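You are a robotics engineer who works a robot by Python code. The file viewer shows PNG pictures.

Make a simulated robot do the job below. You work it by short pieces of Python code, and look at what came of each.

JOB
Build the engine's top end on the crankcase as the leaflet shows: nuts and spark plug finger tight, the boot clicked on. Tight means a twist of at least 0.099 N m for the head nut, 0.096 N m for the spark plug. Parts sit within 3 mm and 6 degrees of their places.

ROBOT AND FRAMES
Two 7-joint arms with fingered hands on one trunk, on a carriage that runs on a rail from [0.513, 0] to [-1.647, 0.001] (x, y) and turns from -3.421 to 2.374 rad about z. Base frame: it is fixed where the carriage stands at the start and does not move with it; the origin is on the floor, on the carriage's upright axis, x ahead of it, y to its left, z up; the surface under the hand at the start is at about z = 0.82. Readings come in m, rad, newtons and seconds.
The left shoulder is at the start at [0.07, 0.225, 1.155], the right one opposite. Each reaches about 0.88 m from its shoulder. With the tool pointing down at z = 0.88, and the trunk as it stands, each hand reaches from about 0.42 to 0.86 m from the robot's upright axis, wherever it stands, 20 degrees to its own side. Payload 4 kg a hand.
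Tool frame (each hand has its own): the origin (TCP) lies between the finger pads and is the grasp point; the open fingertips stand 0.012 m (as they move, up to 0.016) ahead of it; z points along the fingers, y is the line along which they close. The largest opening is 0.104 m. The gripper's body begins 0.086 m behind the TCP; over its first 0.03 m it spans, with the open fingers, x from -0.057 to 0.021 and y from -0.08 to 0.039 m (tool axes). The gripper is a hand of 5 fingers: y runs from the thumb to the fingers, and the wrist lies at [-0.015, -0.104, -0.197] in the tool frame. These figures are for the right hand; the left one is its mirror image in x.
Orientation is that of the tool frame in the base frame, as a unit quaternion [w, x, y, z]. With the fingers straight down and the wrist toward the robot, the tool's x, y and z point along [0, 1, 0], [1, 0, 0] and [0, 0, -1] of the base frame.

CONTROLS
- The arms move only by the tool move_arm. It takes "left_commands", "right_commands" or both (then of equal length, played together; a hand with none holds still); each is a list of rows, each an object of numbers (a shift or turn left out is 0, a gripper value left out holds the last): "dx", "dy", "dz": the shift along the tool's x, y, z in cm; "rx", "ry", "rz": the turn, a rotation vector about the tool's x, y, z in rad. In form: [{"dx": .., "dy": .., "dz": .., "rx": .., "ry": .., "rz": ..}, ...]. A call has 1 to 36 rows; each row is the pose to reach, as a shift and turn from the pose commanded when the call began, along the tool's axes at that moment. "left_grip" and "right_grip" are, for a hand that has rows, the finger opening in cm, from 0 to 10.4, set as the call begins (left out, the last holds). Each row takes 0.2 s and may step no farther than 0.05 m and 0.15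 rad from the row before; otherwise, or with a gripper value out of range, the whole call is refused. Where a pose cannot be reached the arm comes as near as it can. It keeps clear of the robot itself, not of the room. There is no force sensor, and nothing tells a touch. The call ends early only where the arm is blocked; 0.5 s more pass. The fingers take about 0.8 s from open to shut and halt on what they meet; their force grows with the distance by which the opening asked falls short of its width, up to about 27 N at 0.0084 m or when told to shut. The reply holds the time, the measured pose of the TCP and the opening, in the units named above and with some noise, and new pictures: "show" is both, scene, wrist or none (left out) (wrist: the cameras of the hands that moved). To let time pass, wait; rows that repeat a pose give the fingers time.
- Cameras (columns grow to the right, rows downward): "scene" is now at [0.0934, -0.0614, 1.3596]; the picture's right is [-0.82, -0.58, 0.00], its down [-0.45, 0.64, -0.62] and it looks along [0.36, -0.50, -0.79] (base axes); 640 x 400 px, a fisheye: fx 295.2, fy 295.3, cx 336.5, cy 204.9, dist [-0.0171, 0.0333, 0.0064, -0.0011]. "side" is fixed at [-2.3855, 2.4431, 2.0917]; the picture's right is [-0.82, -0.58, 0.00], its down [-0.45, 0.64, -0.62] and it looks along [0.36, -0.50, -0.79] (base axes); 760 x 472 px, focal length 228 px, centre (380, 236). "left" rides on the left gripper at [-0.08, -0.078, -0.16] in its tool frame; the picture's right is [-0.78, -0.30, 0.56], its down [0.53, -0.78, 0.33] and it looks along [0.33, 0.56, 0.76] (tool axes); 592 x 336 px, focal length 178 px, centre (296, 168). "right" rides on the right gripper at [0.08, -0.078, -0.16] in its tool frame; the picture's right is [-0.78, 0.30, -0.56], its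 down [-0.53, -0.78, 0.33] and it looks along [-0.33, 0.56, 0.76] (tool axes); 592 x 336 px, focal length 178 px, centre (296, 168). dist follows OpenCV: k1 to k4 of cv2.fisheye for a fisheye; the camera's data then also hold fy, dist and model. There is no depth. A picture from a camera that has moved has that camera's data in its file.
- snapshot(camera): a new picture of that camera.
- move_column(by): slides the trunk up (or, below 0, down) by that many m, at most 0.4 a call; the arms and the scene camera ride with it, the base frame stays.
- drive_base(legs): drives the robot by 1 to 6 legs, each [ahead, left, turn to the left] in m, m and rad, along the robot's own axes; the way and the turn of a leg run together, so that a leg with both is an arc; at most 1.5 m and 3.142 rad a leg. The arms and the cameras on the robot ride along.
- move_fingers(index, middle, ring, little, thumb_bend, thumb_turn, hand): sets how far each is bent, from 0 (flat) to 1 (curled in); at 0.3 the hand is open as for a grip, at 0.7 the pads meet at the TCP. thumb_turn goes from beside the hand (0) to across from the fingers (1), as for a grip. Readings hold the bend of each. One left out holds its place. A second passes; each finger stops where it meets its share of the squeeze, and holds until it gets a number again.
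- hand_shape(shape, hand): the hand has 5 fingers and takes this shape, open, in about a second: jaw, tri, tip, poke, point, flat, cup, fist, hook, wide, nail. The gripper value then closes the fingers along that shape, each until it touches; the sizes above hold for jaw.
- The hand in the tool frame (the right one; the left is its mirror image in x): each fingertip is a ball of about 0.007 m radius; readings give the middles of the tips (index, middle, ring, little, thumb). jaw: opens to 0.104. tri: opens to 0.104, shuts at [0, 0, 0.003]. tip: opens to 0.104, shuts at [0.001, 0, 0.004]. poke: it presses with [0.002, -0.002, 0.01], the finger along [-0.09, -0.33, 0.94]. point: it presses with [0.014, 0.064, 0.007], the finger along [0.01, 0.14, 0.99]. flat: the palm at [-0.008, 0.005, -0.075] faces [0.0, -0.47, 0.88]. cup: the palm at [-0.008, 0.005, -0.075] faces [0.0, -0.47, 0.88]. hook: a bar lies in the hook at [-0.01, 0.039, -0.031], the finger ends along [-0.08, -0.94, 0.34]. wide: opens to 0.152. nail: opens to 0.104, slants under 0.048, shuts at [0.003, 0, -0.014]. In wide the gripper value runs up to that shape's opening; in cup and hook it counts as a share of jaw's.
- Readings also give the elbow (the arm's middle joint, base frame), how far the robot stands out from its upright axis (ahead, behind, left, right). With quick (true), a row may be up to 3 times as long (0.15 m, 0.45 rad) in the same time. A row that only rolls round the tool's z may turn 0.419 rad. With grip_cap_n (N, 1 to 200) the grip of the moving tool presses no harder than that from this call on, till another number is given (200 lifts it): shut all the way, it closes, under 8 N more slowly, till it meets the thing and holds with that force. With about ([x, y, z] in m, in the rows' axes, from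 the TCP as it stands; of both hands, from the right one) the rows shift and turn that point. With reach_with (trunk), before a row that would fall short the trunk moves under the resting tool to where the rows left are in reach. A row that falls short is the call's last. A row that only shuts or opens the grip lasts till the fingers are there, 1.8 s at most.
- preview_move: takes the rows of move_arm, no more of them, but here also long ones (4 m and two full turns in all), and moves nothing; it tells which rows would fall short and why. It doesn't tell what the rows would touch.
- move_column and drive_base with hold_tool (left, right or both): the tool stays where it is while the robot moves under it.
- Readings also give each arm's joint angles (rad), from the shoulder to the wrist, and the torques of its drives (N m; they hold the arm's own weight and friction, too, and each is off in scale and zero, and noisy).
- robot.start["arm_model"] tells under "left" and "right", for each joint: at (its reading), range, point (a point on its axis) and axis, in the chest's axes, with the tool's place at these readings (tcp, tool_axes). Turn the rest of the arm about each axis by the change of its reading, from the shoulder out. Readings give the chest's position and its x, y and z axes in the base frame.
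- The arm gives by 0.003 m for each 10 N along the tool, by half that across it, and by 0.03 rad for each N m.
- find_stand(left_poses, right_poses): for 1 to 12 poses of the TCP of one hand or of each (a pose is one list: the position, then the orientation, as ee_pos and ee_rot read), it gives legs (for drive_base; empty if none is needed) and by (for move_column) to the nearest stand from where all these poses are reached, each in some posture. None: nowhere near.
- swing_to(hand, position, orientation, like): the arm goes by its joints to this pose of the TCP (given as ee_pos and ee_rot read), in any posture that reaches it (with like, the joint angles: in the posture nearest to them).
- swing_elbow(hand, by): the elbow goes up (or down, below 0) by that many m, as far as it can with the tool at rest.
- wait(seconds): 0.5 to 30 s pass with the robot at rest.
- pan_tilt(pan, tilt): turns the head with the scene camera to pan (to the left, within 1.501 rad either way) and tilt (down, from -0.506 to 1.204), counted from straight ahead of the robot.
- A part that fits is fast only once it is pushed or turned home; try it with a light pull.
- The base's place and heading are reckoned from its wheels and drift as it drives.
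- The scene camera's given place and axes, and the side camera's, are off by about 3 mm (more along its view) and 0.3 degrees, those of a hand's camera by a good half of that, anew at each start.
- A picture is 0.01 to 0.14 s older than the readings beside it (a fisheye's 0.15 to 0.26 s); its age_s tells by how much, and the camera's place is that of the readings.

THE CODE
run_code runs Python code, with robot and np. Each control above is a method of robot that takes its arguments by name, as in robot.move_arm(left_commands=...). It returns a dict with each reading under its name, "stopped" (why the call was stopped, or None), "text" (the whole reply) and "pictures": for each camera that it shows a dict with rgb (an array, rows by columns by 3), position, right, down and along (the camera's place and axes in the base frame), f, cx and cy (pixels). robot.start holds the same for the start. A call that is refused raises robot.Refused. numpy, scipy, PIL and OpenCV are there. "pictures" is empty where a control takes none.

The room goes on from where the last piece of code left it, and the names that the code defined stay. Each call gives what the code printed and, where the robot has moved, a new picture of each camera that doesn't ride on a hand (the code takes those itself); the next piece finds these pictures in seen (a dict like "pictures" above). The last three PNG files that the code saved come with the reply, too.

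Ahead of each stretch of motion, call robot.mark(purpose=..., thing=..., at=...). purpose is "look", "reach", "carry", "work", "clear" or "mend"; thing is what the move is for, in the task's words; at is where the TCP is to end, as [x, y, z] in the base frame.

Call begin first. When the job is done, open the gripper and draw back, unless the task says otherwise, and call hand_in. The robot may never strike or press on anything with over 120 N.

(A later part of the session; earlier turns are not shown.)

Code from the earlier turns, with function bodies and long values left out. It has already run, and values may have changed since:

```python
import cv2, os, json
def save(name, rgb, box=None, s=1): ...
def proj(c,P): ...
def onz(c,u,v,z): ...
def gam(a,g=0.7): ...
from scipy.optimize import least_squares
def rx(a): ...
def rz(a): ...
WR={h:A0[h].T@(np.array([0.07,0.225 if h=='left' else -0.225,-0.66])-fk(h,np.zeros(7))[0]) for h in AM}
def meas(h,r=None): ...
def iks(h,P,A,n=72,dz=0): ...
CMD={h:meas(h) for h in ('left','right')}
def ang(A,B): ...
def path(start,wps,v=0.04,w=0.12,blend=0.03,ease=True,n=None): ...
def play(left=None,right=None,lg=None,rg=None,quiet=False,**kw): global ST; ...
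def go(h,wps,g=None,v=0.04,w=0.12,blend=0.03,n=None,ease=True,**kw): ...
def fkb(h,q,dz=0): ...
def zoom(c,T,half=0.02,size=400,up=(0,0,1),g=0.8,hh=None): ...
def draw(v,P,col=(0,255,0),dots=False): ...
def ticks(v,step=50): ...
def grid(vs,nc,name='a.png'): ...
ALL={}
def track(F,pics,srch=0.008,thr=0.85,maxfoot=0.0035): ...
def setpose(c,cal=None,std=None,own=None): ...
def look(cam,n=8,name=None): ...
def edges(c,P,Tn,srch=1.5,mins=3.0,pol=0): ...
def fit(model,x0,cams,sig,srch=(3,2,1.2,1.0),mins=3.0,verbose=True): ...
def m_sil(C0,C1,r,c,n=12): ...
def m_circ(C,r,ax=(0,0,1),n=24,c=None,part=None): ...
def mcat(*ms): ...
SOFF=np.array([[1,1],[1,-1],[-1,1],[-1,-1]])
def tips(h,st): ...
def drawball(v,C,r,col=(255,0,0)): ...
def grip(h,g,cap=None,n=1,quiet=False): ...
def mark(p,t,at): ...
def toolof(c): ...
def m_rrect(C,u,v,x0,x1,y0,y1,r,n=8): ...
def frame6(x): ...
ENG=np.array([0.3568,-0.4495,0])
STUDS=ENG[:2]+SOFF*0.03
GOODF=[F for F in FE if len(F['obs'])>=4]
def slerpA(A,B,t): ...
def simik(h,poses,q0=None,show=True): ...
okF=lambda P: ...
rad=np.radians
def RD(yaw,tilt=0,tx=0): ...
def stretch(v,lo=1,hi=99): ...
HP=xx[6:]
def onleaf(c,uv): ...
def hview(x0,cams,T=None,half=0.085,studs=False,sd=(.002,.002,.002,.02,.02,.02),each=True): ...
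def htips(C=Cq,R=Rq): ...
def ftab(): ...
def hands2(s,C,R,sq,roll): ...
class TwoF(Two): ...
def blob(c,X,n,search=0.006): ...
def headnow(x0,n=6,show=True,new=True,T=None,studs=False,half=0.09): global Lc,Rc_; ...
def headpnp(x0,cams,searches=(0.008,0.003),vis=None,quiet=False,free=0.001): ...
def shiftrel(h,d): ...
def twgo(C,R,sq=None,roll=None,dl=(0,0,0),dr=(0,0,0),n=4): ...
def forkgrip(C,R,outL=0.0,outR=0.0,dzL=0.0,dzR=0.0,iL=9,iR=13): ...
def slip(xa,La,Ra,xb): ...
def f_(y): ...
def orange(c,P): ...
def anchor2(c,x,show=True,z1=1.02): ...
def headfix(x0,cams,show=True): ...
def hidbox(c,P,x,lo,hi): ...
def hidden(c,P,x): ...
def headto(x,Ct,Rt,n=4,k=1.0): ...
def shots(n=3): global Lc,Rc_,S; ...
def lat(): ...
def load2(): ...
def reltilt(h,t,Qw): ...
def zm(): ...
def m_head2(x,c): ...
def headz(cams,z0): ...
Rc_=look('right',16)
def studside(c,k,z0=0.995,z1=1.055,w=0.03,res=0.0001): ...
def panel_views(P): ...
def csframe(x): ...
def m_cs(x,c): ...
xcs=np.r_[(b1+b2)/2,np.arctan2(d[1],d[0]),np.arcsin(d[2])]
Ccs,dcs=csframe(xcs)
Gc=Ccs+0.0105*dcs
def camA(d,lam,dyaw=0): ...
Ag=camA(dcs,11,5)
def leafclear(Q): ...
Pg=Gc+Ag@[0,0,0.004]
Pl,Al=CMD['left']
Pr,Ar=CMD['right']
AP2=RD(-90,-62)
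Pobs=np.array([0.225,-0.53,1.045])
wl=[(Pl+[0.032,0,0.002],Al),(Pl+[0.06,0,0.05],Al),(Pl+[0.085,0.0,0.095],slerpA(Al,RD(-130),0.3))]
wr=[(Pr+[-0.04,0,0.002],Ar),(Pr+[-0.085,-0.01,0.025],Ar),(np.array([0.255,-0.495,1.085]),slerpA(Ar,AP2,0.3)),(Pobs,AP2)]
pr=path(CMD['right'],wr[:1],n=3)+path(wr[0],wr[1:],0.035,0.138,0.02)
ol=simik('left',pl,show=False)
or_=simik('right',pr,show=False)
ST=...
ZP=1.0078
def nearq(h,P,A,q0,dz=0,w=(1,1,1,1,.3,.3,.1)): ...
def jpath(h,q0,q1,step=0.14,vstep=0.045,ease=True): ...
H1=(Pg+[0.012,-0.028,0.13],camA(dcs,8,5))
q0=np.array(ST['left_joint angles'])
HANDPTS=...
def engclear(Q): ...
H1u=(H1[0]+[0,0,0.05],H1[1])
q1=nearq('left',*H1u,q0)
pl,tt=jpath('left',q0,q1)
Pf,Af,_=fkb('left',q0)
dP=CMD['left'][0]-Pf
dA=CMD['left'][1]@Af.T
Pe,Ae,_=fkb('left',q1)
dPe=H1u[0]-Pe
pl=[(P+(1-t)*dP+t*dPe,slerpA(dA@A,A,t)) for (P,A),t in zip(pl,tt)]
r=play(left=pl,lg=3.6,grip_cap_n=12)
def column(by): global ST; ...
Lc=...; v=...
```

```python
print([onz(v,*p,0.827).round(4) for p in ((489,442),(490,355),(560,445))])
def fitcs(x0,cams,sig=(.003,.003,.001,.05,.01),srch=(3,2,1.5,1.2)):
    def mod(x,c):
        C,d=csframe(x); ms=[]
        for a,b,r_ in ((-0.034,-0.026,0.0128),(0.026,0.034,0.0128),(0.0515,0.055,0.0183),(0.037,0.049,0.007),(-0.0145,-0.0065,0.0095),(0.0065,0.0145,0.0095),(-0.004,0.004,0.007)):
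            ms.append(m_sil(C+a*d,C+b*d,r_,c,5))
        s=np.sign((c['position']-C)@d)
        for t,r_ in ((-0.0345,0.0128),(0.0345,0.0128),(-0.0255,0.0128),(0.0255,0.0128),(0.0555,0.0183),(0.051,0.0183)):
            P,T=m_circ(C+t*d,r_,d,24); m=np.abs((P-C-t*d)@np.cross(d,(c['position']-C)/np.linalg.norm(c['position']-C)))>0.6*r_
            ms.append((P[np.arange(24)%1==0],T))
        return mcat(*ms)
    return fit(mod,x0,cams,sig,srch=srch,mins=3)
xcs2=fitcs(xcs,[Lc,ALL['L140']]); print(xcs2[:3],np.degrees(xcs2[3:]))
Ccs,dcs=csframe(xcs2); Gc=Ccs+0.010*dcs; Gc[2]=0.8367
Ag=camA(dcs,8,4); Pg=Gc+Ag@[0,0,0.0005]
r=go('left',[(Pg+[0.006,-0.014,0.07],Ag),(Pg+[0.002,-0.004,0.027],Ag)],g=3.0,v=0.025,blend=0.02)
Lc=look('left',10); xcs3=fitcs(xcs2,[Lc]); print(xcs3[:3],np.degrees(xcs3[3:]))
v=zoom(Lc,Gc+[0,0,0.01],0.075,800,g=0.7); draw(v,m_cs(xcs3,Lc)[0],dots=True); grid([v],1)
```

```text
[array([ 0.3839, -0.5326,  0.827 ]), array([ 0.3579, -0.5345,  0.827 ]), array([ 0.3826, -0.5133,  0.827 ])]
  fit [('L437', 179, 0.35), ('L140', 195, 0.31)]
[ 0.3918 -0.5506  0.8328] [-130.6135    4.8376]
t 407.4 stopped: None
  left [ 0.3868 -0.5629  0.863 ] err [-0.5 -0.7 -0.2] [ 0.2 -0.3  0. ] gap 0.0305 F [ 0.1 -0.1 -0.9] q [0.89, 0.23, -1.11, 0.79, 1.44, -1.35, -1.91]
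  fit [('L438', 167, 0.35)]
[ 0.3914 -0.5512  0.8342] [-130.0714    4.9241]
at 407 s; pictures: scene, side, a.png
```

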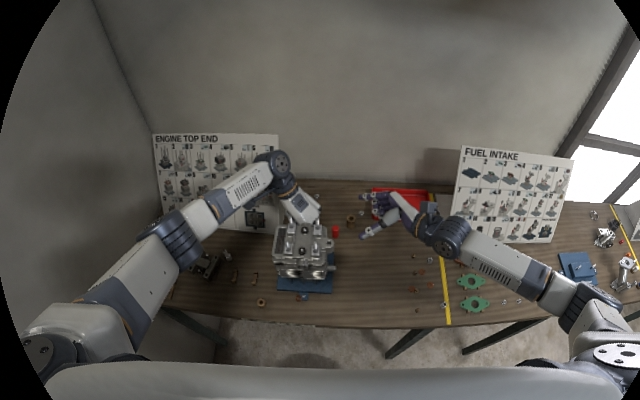

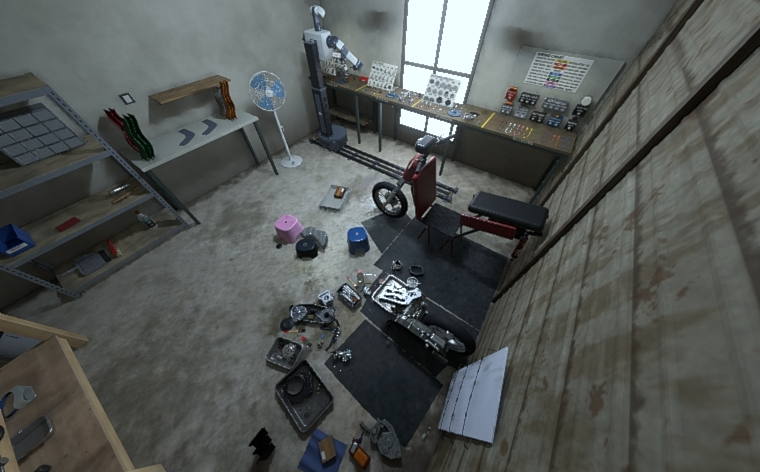

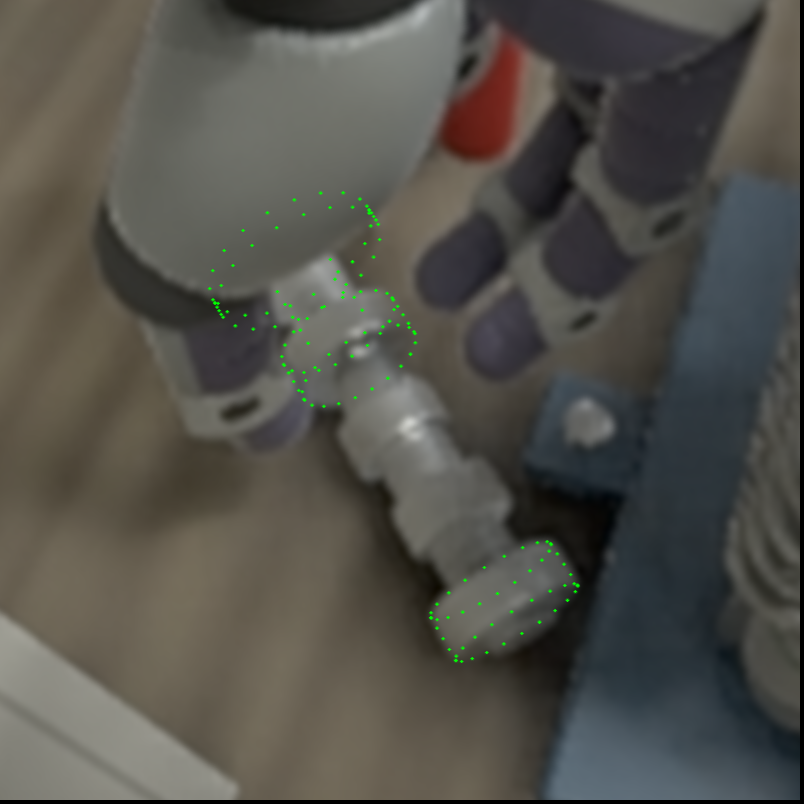

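```python
Ccs,dcs=csframe(np.r_[xcs3[:4],rad(4)]); Gc=Ccs+0.0105*dcs; Gc[2]=0.8365
Ag=camA(dcs,8,3); Pg=Gc+Ag@[0,-0.0012,0.0003]; e=meas('left')[0]-CMD['left'][0]
r=go('left',[(Pg+[0.0005,0,0.008]-e*0.5,Ag),(Pg-e*0.5,Ag)],v=0.012,blend=0.004,n=5)
r=grip('left',1.0,cap=12,n=4)
Lc=look('left',6); Lc0=Lc
mark('carry','camshaft',ENG+[0.01,0,1.02])
P,A=CMD['left']; A2=camA(np.r_[dcs[:2]/np.linalg.norm(dcs[:2]),0],5,3)
r=go('left',[(P+[0.001,-0.002,0.008],slerpA(A,A2,0.5)),(P+[0.002,-0.005,0.018],A2)],n=4,blend=0.003); print(ST['left_fingertips'])
Lc=look('left',8)
def csguess(c,pl_=(-0.0105,0,-0.005)):
    P,A=toolof(c); d=A[:,0]; return np.r_[P+A@np.array(pl_),np.arctan2(d[1],d[0]),np.arcsin(d[2])]
def csshow(xs,cams,half=0.075):
    vs=[zoom(c,x[:3]+0.01*csframe(x)[1],half,700,g=0.7) for x,c in zip(xs,cams)]
    for v,x,c in zip(vs,xs,cams): draw(v,m_cs(x,c)[0],dots=True); ticks(v,100)
    grid(vs,len(vs)); return vs
def csin(x,c):
    P,A=toolof(c); C,d=csframe(x); dl=A.T@d; return (A.T@(C+0.0105*d-P)*1000).round(1),'yaw %.1f pitch %.1f'%(np.degrees(np.arctan2(dl[1],dl[0])),np.degrees(np.arcsin(-dl[2])))
x4=csguess(Lc); VS=csshow([xcs3,x4],[Lc0,Lc])
```

```text
t 409.0 stopped: None
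  left [ 0.3849 -0.5588  0.8385] err [-0.9  0.8  2. ] [-0.1  0.2 -0.2] gap 0.0301 F [ 0.6  1.2 -0.4] q [0.88, 0.18, -1.11, 0.67, 1.44, -1.32, -1.99]
t 410.7 stopped: None
  left [ 0.3866 -0.5588  0.8374] err [0.8 0.8 0.9] [ 0.   0.2 -0.2] gap 0.0135 F [-0.4 -0.5  0. ] q [0.88, 0.18, -1.11, 0.67, 1.44, -1.32, -1.99]
   tips [[-0.0087, 0.0122, 0.0034], [0.0077, 0.0133, 0.004], [0.0237, -0.0072, -0.0616], [0.0361, -0.0086, -0.0681], [-0.0006, -0.0152, 0.0021]]
t 412.0 stopped: None
  left [ 0.3868 -0.5655  0.8553] err [-1.  -0.9  0.8] [-0.   0.3 -0.1] gap 0.0111 F [-0.   0.   1.4] q [0.96, 0.1, -1.09, 0.49, 1.47, -1.43, -2.04]
[[-0.0088, 0.0109, 0.004], [0.0086, 0.0118, 0.0037], [0.025, -0.0045, -0.0658], [0.0366, -0.0064, -0.0707], [-0.0014, -0.0153, 0.0027]]
at 412 s; pictures: scene, side, a.png
```

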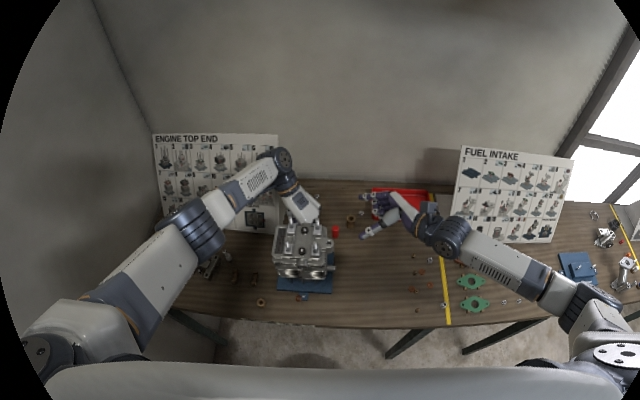

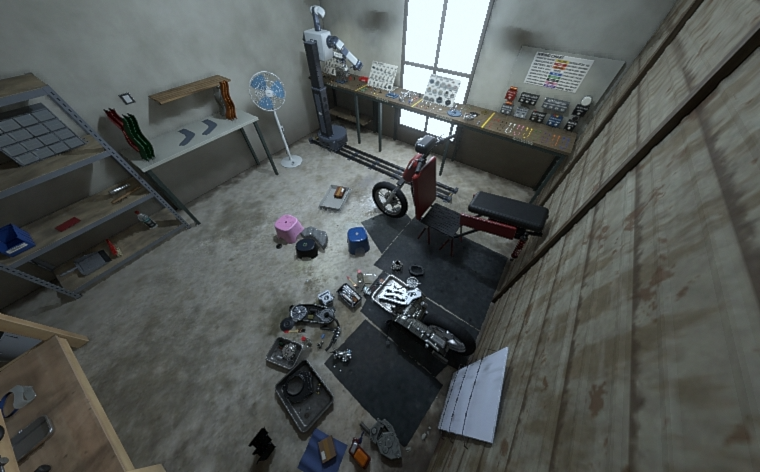

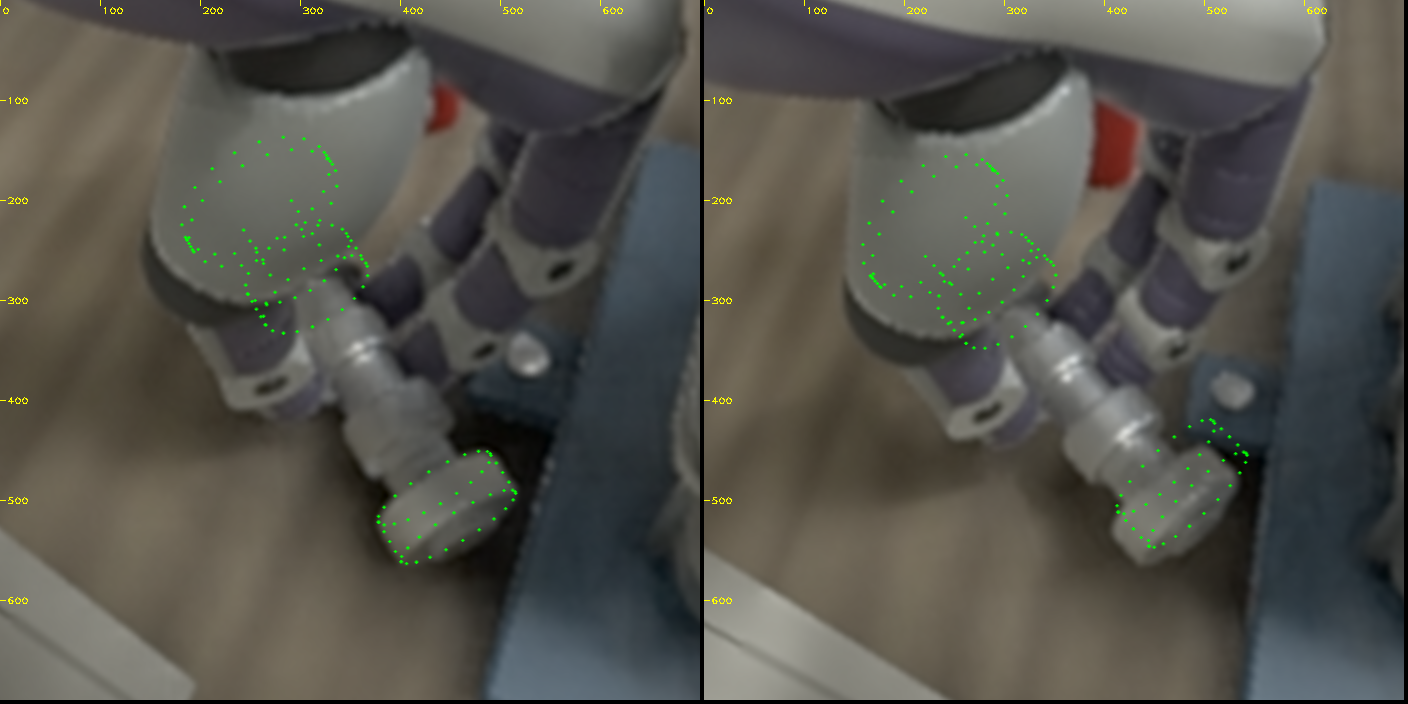

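```python
v=VS[1]; P,A=toolof(Lc)
def rayv(v,uv): d=v['along']+(uv[0]-v['cx'])/v['f']*v['right']+(uv[1]-v['cy'])/v['f']*v['down']; return d/np.linalg.norm(d)
ob=[((471,507),-0.030),((408,428),-0.0105),((348,360),0.0105)]
def f_(y):
    C,d=csframe(y); g=A.T@(C+0.0105*d-P); return np.r_[np.concatenate([proj(v,C+t*d)-uv for uv,t in ob])/3,(g-[0,-0.001,-0.003])/[0.002,0.001,0.002]]
so=least_squares(f_,x4); print(so.x[:3],np.degrees(so.x[3:]),csin(so.x,Lc),so.fun.round(1))
def mod_cs(x,c):
    C,d=csframe(x); ms=[]
    for a,b,r_ in ((-0.034,-0.026,0.0128),(-0.024,-0.017,0.007),(-0.0145,-0.0065,0.0095),(0.0065,0.0145,0.0095)): ms.append(m_sil(C+a*d,C+b*d,r_,c,6))
    for t,r_ in ((-0.0345,0.0128),(-0.0255,0.0128)): ms.append(m_circ(C+t*d,r_,d,24))
    return mcat(*ms)
x5=fit(mod_cs,so.x,[Lc],(.002,.002,.002,.1,.2),srch=(2,1.5,1.2),mins=2); print(x5[:3],np.degrees(x5[3:]),csin(x5,Lc)); C,d=csframe(x5); print('near bearing',C-0.03*d)
Rc_=look('right',8); S=look('scene',4); VS=csshow([x5,x5],[Lc,Rc_],0.06)
```

```text
[ 0.3949 -0.5563  0.8585] [-128.8319    5.0125] (array([-1.2, -0.9, -3.1]), 'yaw 1.3 pitch 4.9') [-0.3 -0.8  0.3  1.2 -0.1 -0.4 -0.6  0.1 -0.1]
  fit [('L440', 85, 0.22)]
[ 0.3961 -0.5567  0.8573] [-127.2944    1.768 ] (array([-1.6, -2.2, -1.2]), 'yaw 0.1 pitch 1.5')
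near bearing [ 0.4142 -0.5328  0.8563]
at 412 s; pictures: a.png
```

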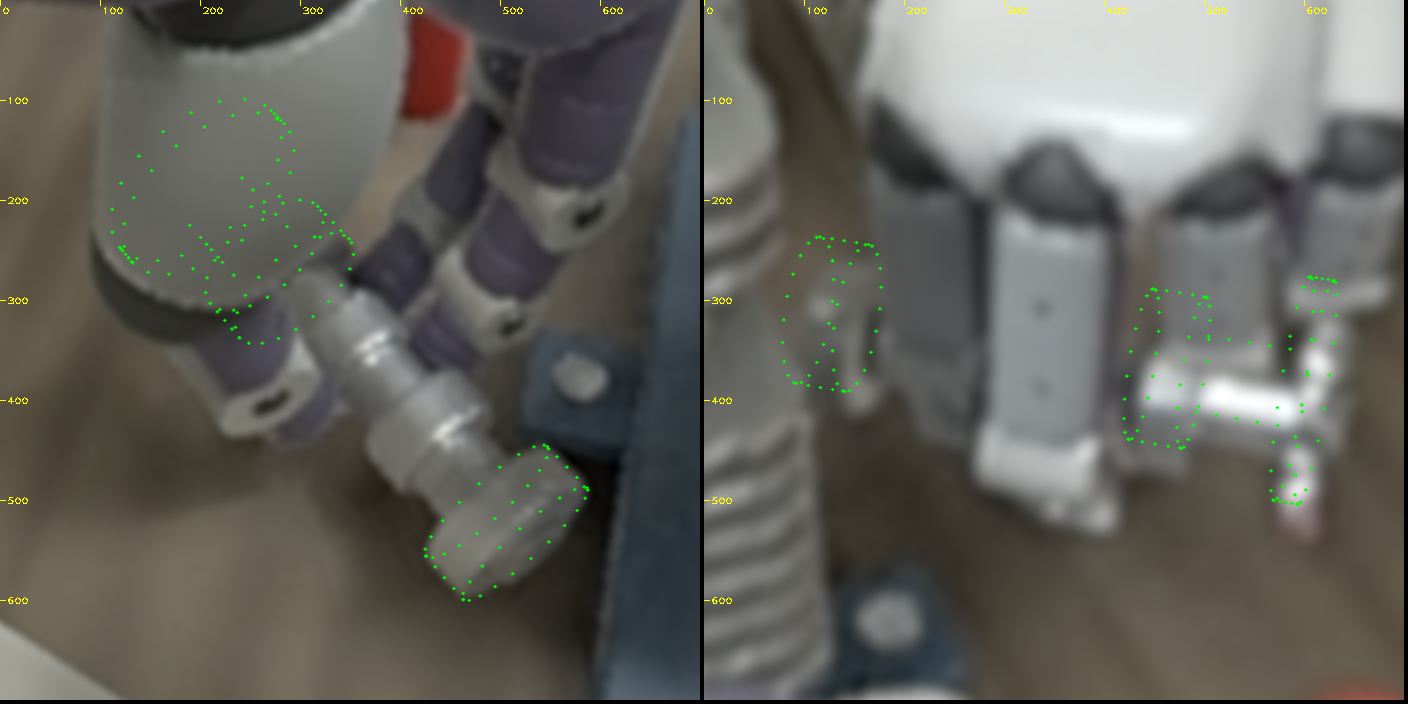

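```python
ob=[(VS[0],(507,522),-0.030),(VS[0],(428,430),-0.0105),(VS[0],(360,345),0.0105),(VS[1],(607,408),0.0535),(VS[1],(455,393),0.03),(VS[1],(150,330),-0.03)]
def f_(y):
    C,d=csframe(y); return np.concatenate([proj(v,C+t*d)-uv for v,uv,t in ob])
so=least_squares(f_,x5); print(so.x[:3],np.degrees(so.x[3:]),csin(so.x,Lc),so.fun.round(0))
# the left hand's own fingertips seen from the right camera, as a check of the two poses
T=tips('left',ST); vs=[zoom(Rc_,T[1],0.045,700,g=0.6),zoom(Lc,T[1],0.045,700,g=0.6)]
for v,c in zip(vs,(Rc_,Lc)):
    for k in (0,1,4): drawball(v,T[k],0.007)
    draw(v,m_cs(so.x,c)[0],(255,0,255),dots=True)
grid(vs,2); print(Rc_['position'],Rc_['stand'] if 'stand' in Rc_ else None, Lc['position'])
```

```text
[ 0.3934 -0.5563  0.855 ] [-130.2597    4.3357] (array([-0.4,  0.9,  0.4]), 'yaw 2.8 pitch 4.3') [ -6.   1.   1.   1.  -4.  -5.  -6.   4.  10.  -4. -14.   3.]
[ 0.1227 -0.4543  1.1385] 2 [ 0.4905 -0.5386  1.025 ]
at 412 s; pictures: a.png
```

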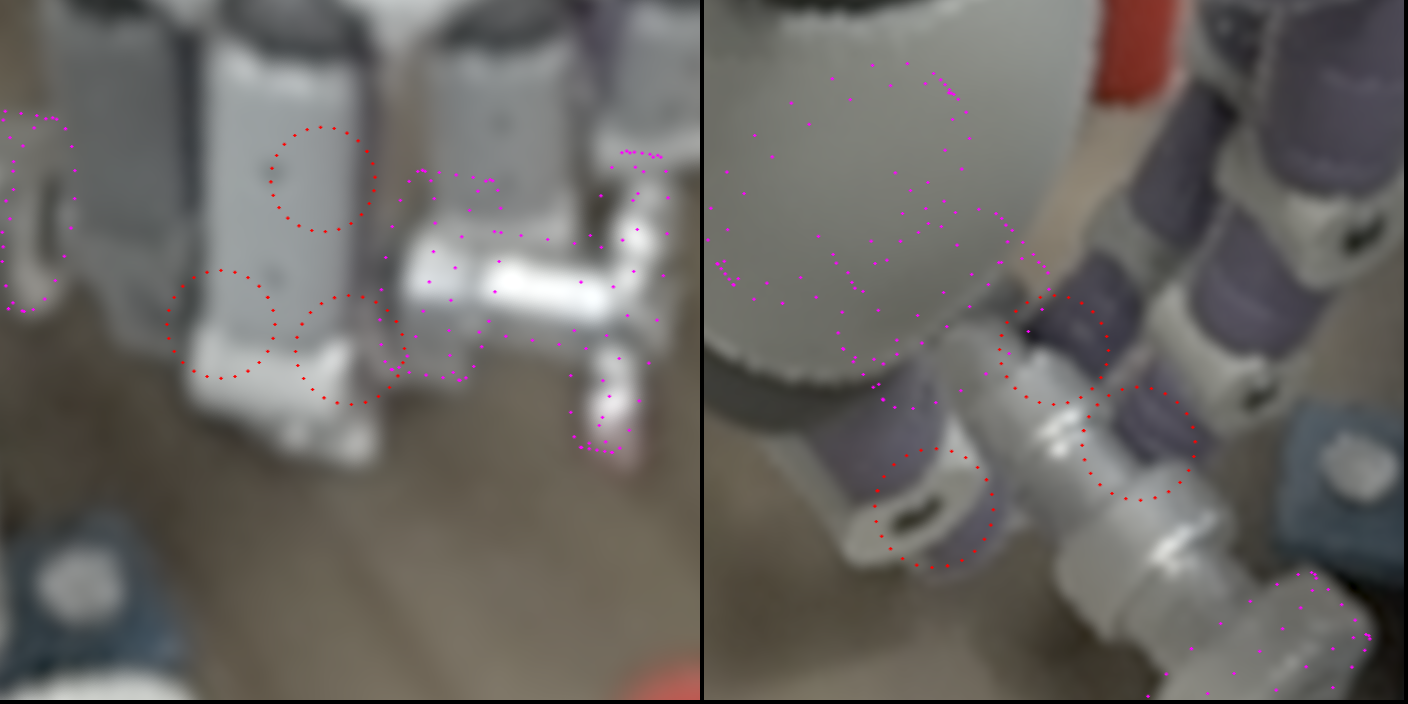

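```python
x5=so.x; Lp=Lc
r=grip('left',0.62,n=4)
Lc=look('left',8); Rc_=look('right',8)
x6=x5.copy(); x6[2]+=0.004
x6l=fit(mod_cs,x6,[Lc],(.002,.002,.003,.1,.2),srch=(3,2,1.5,1.2),mins=2); print(csin(x6l,Lc)); VS=csshow([x6l,x6l],[Lc,Rc_],0.06)
```

```text
t 413.0 stopped: None
  left [ 0.3868 -0.5654  0.855 ] err [-1.  -0.8  0.5] [ 0.   0.2 -0.1] gap 0.0113 F [-0.1  0.1  1.7] q [0.96, 0.1, -1.09, 0.49, 1.47, -1.43, -2.04]
   tips [[-0.0075, 0.0107, 0.0041], [0.0102, 0.012, 0.0043], [0.025, -0.0045, -0.0658], [0.0366, -0.0064, -0.0707], [-0.0014, -0.0153, 0.0027]]
  fit [('L443', 86, 0.23)]
(array([-1. , -4.2, -9.7]), 'yaw -3.1 pitch 14.5')
at 413 s; pictures: scene, side, a.png
```

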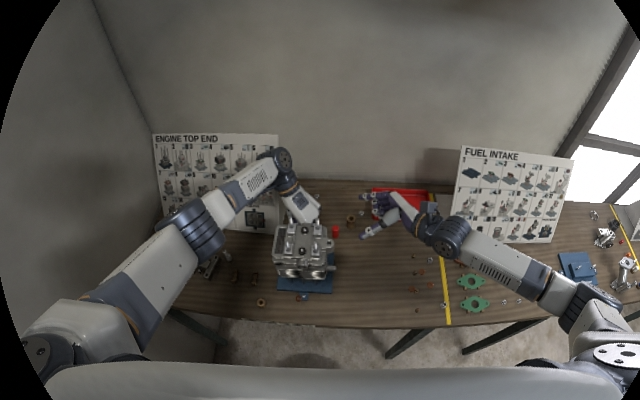

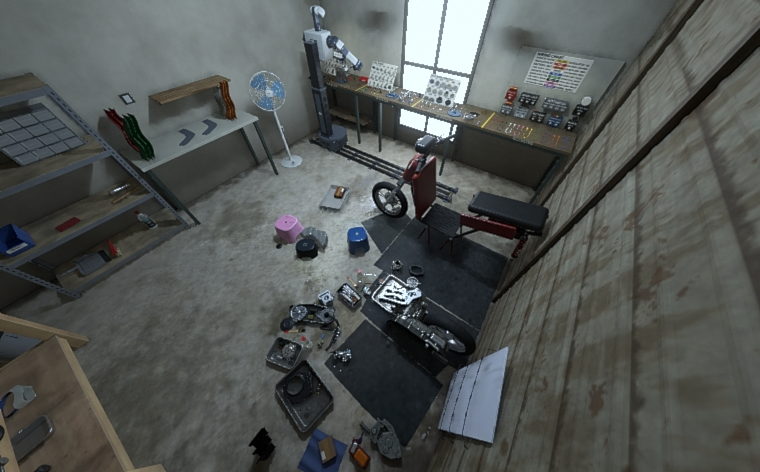

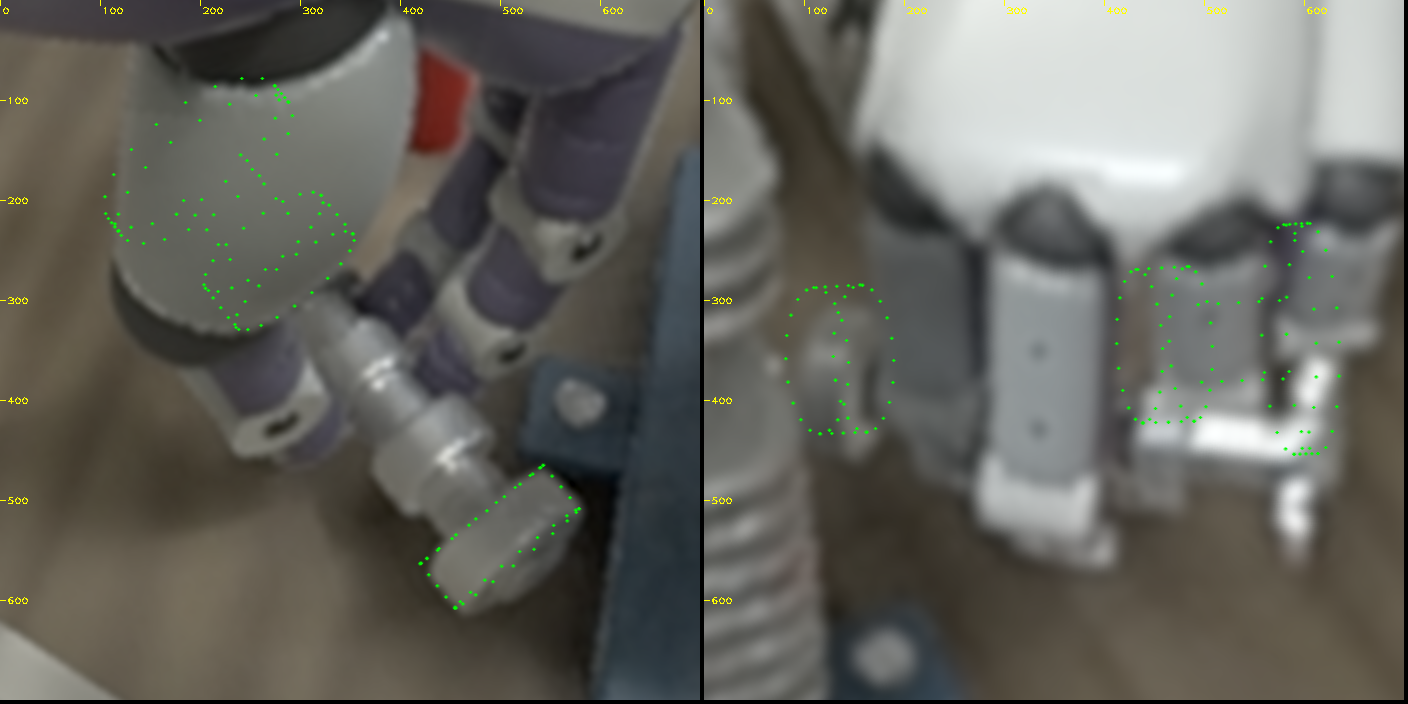

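```python
def inhand_shift(c0,c1,pts_tool,r=7):
    """picture shift of patches riding with the hand, in mm at their depth"""
    P,A=toolof(c0); out=[]
    for p in pts_tool:
        X=P+A@np.array(p); u,w=proj(c0,X); g=[cv2.resize(cv2.getRectSubPix(np.asarray(c['rgb'],np.float32).mean(2),(s,s),(float(u),float(w))),None,fx=8,fy=8,interpolation=cv2.INTER_CUBIC) for c,s in ((c0,2*r+1),(c1,2*r+13))]
        sc=cv2.matchTemplate(g[1],g[0],cv2.TM_CCOEFF_NORMED); i,j=np.unravel_index(sc.argmax(),sc.shape); k=((X-c0['position'])@c0['along'])/c0['f']*1000
        out.append((round((j-48)/8*k,1),round((i-48)/8*k,1),round(float(sc.max()),2)))
    return out
CSP=[(-0.0405,-0.003,0.001),(-0.021,0,0),(0,0,0)]
print(inhand_shift(Lp,Lc,CSP)); print(inhand_shift(Lc0,Lp,CSP))
P,A=toolof(Lc); vs=[stretch(zoom(c,toolof(c)[0]+toolof(c)[1]@[-0.015,0,0],0.04,600,up=-toolof(c)[1][:,2],g=0.7),0.5,99.5) for c in (Lc0,Lp,Lc)]
for v in vs: ticks(v,50)
grid(vs,3)
```

```text
[(np.float64(0.3), np.float64(0.3), 0.98), (np.float64(0.0), np.float64(0.0), 0.99), (np.float64(0.0), np.float64(0.1), 1.0)]
[(np.float64(0.8), np.float64(-1.1), 0.96), (np.float64(5.0), np.float64(-4.8), 0.75), (np.float64(0.4), np.float64(-1.0), 0.95)]
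at 413 s; pictures: a.png
```

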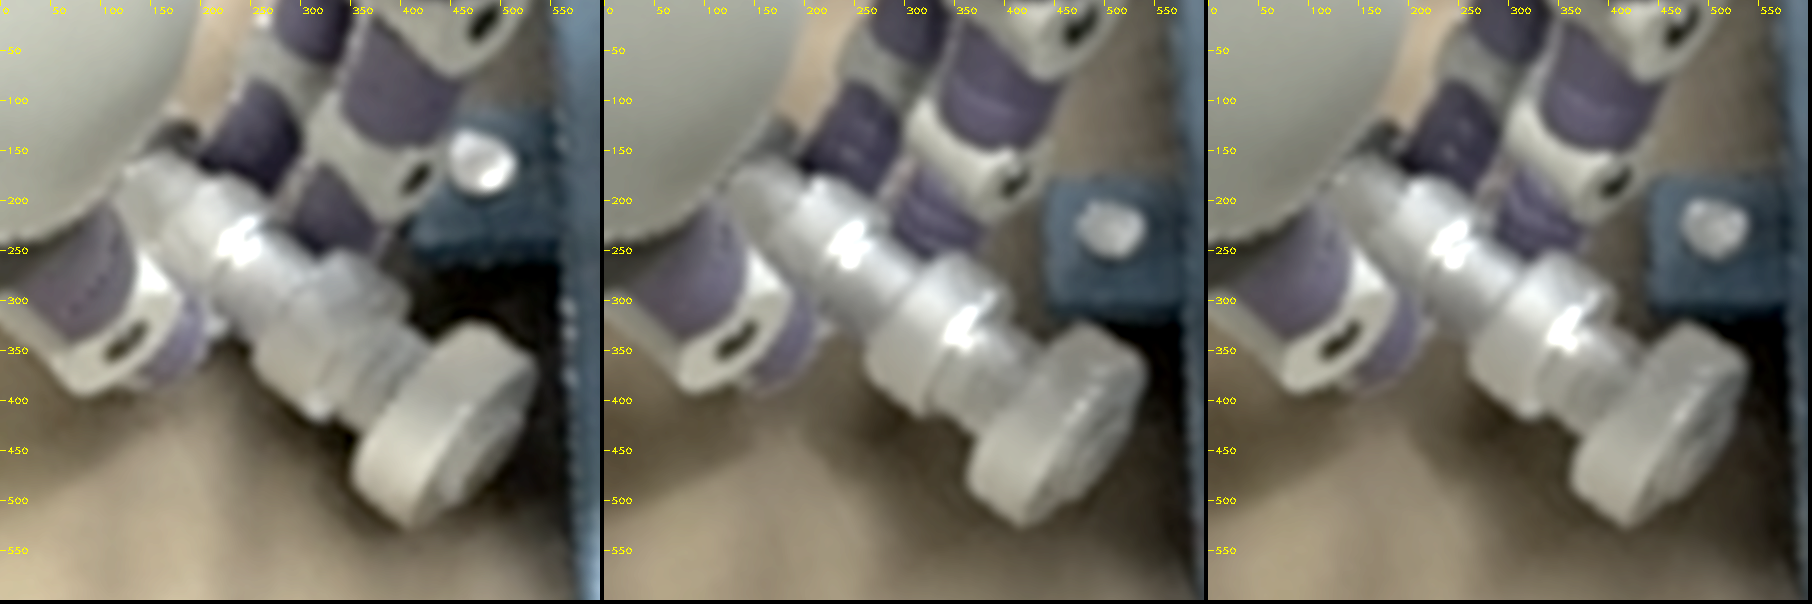

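```python
HC=ENG+[0.0002,0.0007,0]
Af=RD(-90)@rx(rad(-14))@rz(rad(-1.5)); print((Af@WR['left']).round(3))
Ph=HC+[0.0105,0,1.062]
P,A=CMD['left']; Am=RD(-155)
wps=[(np.array([0.390,-0.578,0.93]),slerpA(A,Am,0.25)),(np.array([0.388,-0.575,1.03]),Am),(np.array([0.380,-0.54,1.085]),slerpA(Am,Af,0.55)),(Ph+[0.002,-0.025,0.018],slerpA(Am,Af,0.92)),(Ph,Af)]
pl=path(CMD['left'],wps,0.03,0.135,0.025); print(len(pl)); ol=simik('left',pl)
HP2=np.array([[0,0.015,0.008],[-0.015,0.045,-0.025],[0.05,0.04,-0.04],[-0.02,-0.045,-0.03],[-0.02,-0.06,-0.08],[0.055,0.0,-0.06],[-0.048,0,0.012],[0.045,0,0.02],[-0.08,-0.078,-0.14]])
print([round(min(engclear(P+A@p) for p in HP2),3) for P,A in pl]); print([round(min([leafclear(P+A@p) for p in HP2]+[leafclear(P+A@WR['left'])-0.05]),3) for P,A in pl])
```

```text
[0.012 0.149 0.166]
19
[[ 0.948   0.1504 -1.0802  0.5849  1.4727 -1.4287 -1.9484  0.5398 -0.3406  1.1858]
 [ 0.9368  0.2926 -1.025   0.8846  1.4906 -1.4089 -1.6135  0.5877 -0.3305  1.1884]
 [ 0.9006  0.4014 -0.9747  1.1199  1.4708 -1.3221 -1.2787  0.623  -0.314   1.1862]
 [ 0.8672  0.4898 -0.9369  1.3249  1.4013 -1.2258 -0.9293  0.6505 -0.2979  1.1858]
 [ 0.8427  0.5595 -0.9086  1.5097  1.2744 -1.1535 -0.5561  0.6714 -0.2844  1.1876]
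 [ 0.7853  0.6238 -0.8812  1.7264  1.0509 -1.1028 -0.1491  0.6896 -0.2646  1.1832]
 [ 0.7177  0.6422 -0.8447  1.9206  0.766  -1.1555  0.2507  0.6946 -0.2489  1.1727]
 [ 0.626   0.614  -0.828   2.0994  0.4559 -1.3072  0.5985  0.6862 -0.233   1.1516]
 [ 0.5048  0.5466 -0.8718  2.2518  0.117  -1.5149  0.8722  0.6652 -0.2106  1.1208]
 [ 0.3995  0.5025 -0.9472  2.312  -0.1282 -1.6237  1.0167  0.65   -0.1853  1.0987]] [ 0.3995  0.5025 -0.9472  2.312  -0.1282 -1.6237  1.0167  0.65   -0.1853  1.0987]
[np.float64(0.024), np.float64(0.026), np.float64(0.028), np.float64(0.027), np.float64(0.025), np.float64(0.024), np.float64(0.024), np.float64(0.025), np.float64(0.026), np.float64(0.03), np.float64(0.035), np.float64(0.043), np.float64(0.042), np.float64(0.041), np.float64(0.034), np.float64(0.024), np.float64(0.019), np.float64(0.019), np.float64(0.023)]
[np.float64(0.013), np.float64(0.029), np.float64(0.045), np.float64(0.063), np.float64(0.064), np.float64(0.059), np.float64(0.056), np.float64(0.055), np.float64(0.057), np.float64(0.064), np.float64(0.075), np.float64(0.087), np.float64(0.101), np.float64(0.116), np.float64(0.135), np.float64(0.156), np.float64(0.177), np.float64(0.195), np.float64(0.203)]
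at 413 s; pictures: none, as the robot has not moved
```

```python
Lp=Lc
r=play(left=pl); print(ST['left_fingertips'])
Lc=look('left',8); Rc_=look('right',8); print(inhand_shift(Lp,Lc,CSP))
def carry_cs(x,c0,c1):
    P0,A0c=toolof(c0); P1,A1=toolof(c1); C,d=csframe(x); C=P1+A1@A0c.T@(C-P0); d=A1@A0c.T@d; return np.r_[C,np.arctan2(d[1],d[0]),np.arcsin(d[2])]
x7=carry_cs(x5,Lp,Lc); print(((x7[:3]-HC)*1000).round(1),np.degrees(x7[3:]))
xH=np.r_[HC[:2],ZP,0,0,0]
vs=[zoom(c,HC+[0,0,1.035],0.075,800,g=0.7) for c in (Lc,Rc_)]
for v,c in zip(vs,(Lc,Rc_)): draw(v,m_cs(x7,c)[0],dots=True); draw(v,m_head2(xH,c)[0],(255,255,0),dots=True); ticks(v,100)
grid(vs,2); VS=vs
```

```text
t 417.3 stopped: None
  left [ 0.3678 -0.4486  1.0653] err [0.3 0.2 3.3] [-0.1  0.1 -0.1] gap 0.0104 F [-0.   0.3  2.4] q [0.45, 0.53, -1.0, 2.32, -0.1, -1.63, 1.07]
[[-0.0091, 0.0104, 0.0035], [0.0088, 0.0112, 0.0033], [0.025, -0.0045, -0.0658], [0.0366, -0.0064, -0.0707], [-0.0014, -0.0153, 0.0027]]
[(np.float64(-5.5), np.float64(-6.1), 0.58), (np.float64(3.8), np.float64(0.4), 0.65), (np.float64(1.7), np.float64(1.4), 0.77)]
[  -0.1   -0.4 1063.4] [-0.3873  4.4334]
at 417 s; pictures: scene, side, a.png
```

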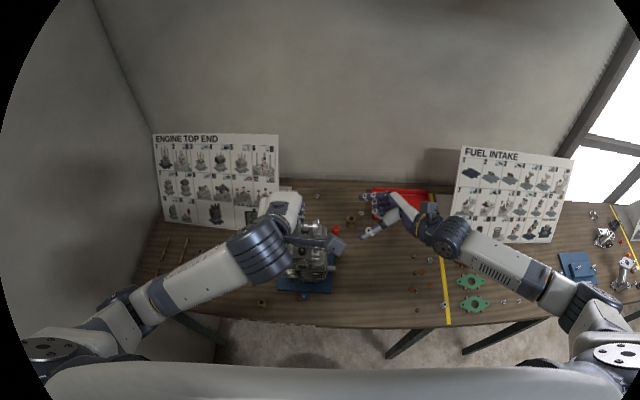

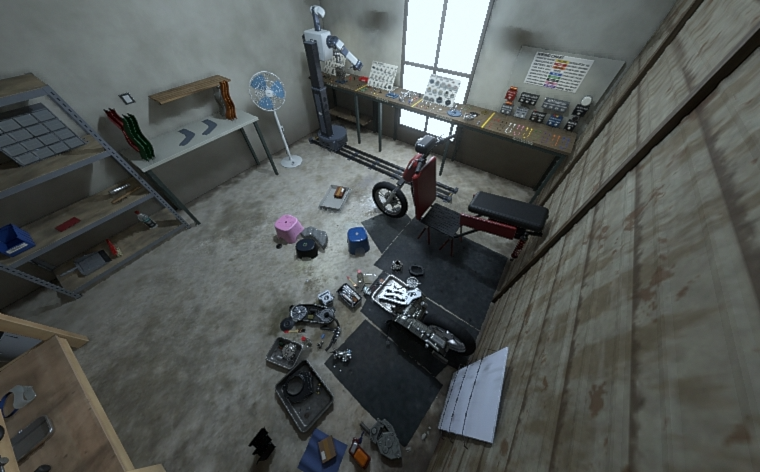

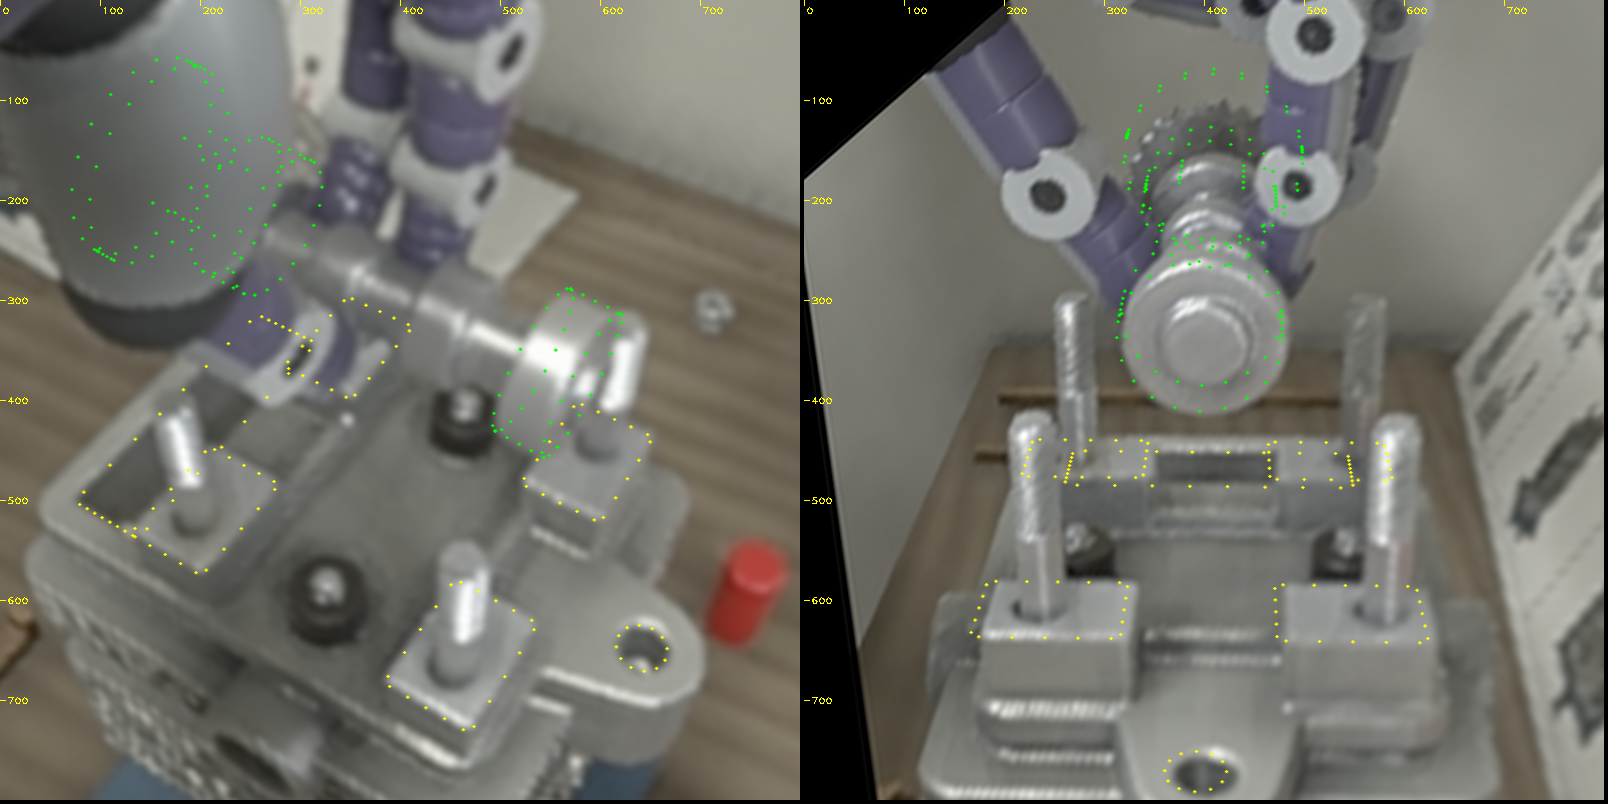

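```python
def anchor3(c,mods,sig=(.0015,.003),show=True,feat=True,srs=(3,2,1.4,1.1)):
    """mods: list of (P,T) of fixed things in view"""
    c['own']=np.zeros(6); setpose(c); Ps=[];uvs=[]
    if feat:
        for F in GOODF:
            if okF(F['P']): continue
            ob=track(F,[c],srch=0.004,thr=0.88,maxfoot=0.004)
            if len(ob)==2: Ps.append(F['P']); uvs.append(ob[1][1])
    Ps=np.array(Ps).reshape(-1,3); uvs=np.array(uvs).reshape(-1,2); sg=np.array([sig[0]]*3+[sig[1]]*3); SP,ST_=mcat(*mods); own=np.zeros(6)
    for sr in srs:
        e=edges(c,SP,ST_,sr)
        def f(y):
            setpose(c,own=y); r=[]
            if len(Ps): r.append(((proj(c,Ps)-uvs)/0.4).ravel())
            if len(e): r.append(((proj(c,SP[e[:,0].astype(int)])-e[:,1:3])*e[:,3:5]).sum(1)/0.4)
            r=np.concatenate(r) if r else np.zeros(0)
            return np.r_[np.sign(r)*np.sqrt(2*np.log1p(r*r/2)),y/sg]
        own=least_squares(f,own,x_scale=sg).x; c['own']=own; setpose(c)
    c['SP']=SP
    if show: print('  anchor',c['name'],len(Ps),len(e),(own*1000).round(1))
def studmods(c,z0=1.013,z1=1.041,ks=range(4)): return [m_sil([*STUDS[k],z0],[*STUDS[k],z1],0.004,c,14) for k in ks]
def padmods(ks=range(4)):
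    C,R=frame6(xH); u,v,n=R.T; p=HP
    return [m_rrect(C+0.03*i*u,u,v,-p[0],p[0],*((p[1],p[2]) if j>0 else (-p[2],-p[1])),0.0008,6) for k,(i,j) in enumerate(SOFF) if k in ks]+[m_circ(C-p[5]*n-p[4]*u,0.005,n,12)]
anchor3(Lc,studmods(Lc,ks=(0,2,3))+padmods((0,2,3))); anchor3(Rc_,studmods(Rc_)+padmods((2,3)))
def mod_cs2(x,c):
    C,d=csframe(x)
    if c['cam']=='left':
        ms=[m_sil(C+a*d,C+b*d,r_,c,6) for a,b,r_ in ((-0.034,-0.026,0.0128),(-0.023,-0.017,0.007),(-0.003,0.003,0.007))]
        ms+=[m_circ(C-0.0345*d,0.0128,d,24),m_circ(C-0.0255*d,0.0128,d,12,c=c,part=(-70,70))]
    else:
        ms=[m_circ(C-0.0345*d,0.0128,d,20,c=c,part=(60,300)),m_circ(C+0.0345*d,0.0128,d,10,c=c,part=(-70,70)),m_circ(C+0.055*d,0.0178,d,12,c=c,part=(-60,50))]
    return mcat(*ms)
x8=x7.copy(); x8[4]=0; x8[2]-=0.002; x8[1]-=0.001
x8=fit(mod_cs2,x8,[Lc,Rc_],(.002,.002,.002,.05,.05),srch=(3,2,1.5,1.2),mins=2); print(((x8[:3]-HC)*1000).round(1),np.degrees(x8[3:]),csin(x8,Lc))
vs=[zoom(c,HC+[0,0,1.035],0.065,800,g=0.7) for c in (Lc,Rc_)]
for v,c in zip(vs,(Lc,Rc_)): draw(v,mod_cs2(x8,c)[0],dots=True); draw(v,c['SP'],(255,255,0),dots=True)
grid(vs,2)
```

```text
anchor L445 2 152 [ 0.3  0.1 -0.5  0.1  1.1  1.6]
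  anchor R446 3 167 [ 0.5  1.7  0.8 -0.3  2.4  0.5]
  fit [('L445', 70, 0.31), ('R446', 38, 0.27)]
[  -0.6    0.5 1060.6] [-0.6198 -0.7491] (array([-0.8, -0.8,  3.6]), 'yaw 1.8 pitch -0.8')
at 417 s; pictures: a.png
```

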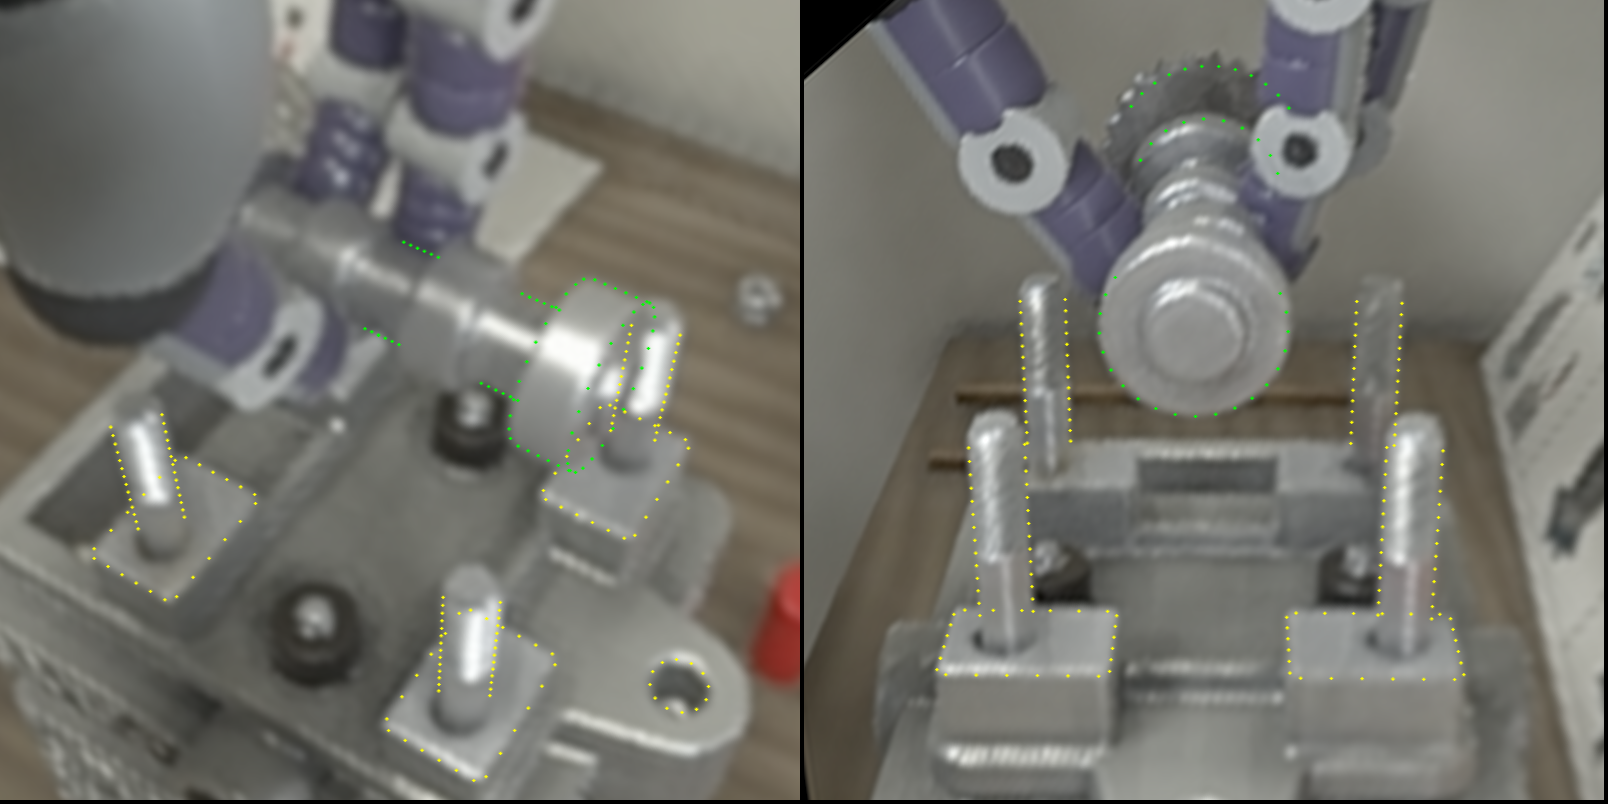

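```python
P,A=CMD['left']; Q=rz(rad(0.6)); Pt=P+[-0.0004,-0.0005,ZP+0.0045-x8[2]]; At=Q@A; e=meas('left')[0]-P; Pt[2]+=e[2]*0.5
r=go('left',[(Pt+[0,0,0.016],At),(Pt,At)],v=0.009,blend=0.004,n=9); print(ST['left_fingertips'])
Lp=Lc; own=Rc_['own']; Lc=look('left',8); Rc_=look('right',8); Rc_['own']=own; setpose(Rc_); anchor3(Lc,studmods(Lc,ks=(2,3))+padmods((2,3)))
x9=np.r_[HC[:2]+[-0.001,0],ZP+0.004,0,0]
x9=fit(mod_cs2,x9,[Lc,Rc_],(.002,.002,.003,.05,.05),srch=(3,2,1.5,1.2),mins=2); print(((x9[:3]-HC)*1000).round(1),np.degrees(x9[3:]),csin(x9,Lc))
vs=[zoom(c,HC+[0,0,1.025],0.065,800,g=0.7) for c in (Lc,Rc_)]
for v,c in zip(vs,(Lc,Rc_)): draw(v,mod_cs2(x9,c)[0],dots=True)
grid(vs,2)
```

```text
t 419.5 stopped: None
  left [ 0.3671 -0.4474  1.0168] err [0.  1.9 1.4] [ 0.1 -0.  -0.4] gap 0.0104 F [-0.5 -0.7  1.5] q [0.38, 0.55, -1.03, 2.23, -0.19, -1.51, 1.12]
[[-0.0091, 0.0104, 0.0035], [0.0088, 0.0112, 0.0033], [0.025, -0.0045, -0.0658], [0.0366, -0.0064, -0.0707], [-0.0014, -0.0153, 0.0027]]
  anchor L447 9 96 [-0.6 -0.8 -0.3 -0.9  2.3  0.2]
  fit [('L447', 72, 0.39), ('R448', 40, 0.37)]
[  -0.5   -0.5 1013.4] [-3.3338  0.5395] (array([-1.4,  1.8,  4.4]), 'yaw 5.2 pitch -0.5')
at 419 s; pictures: scene, side, a.png
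```

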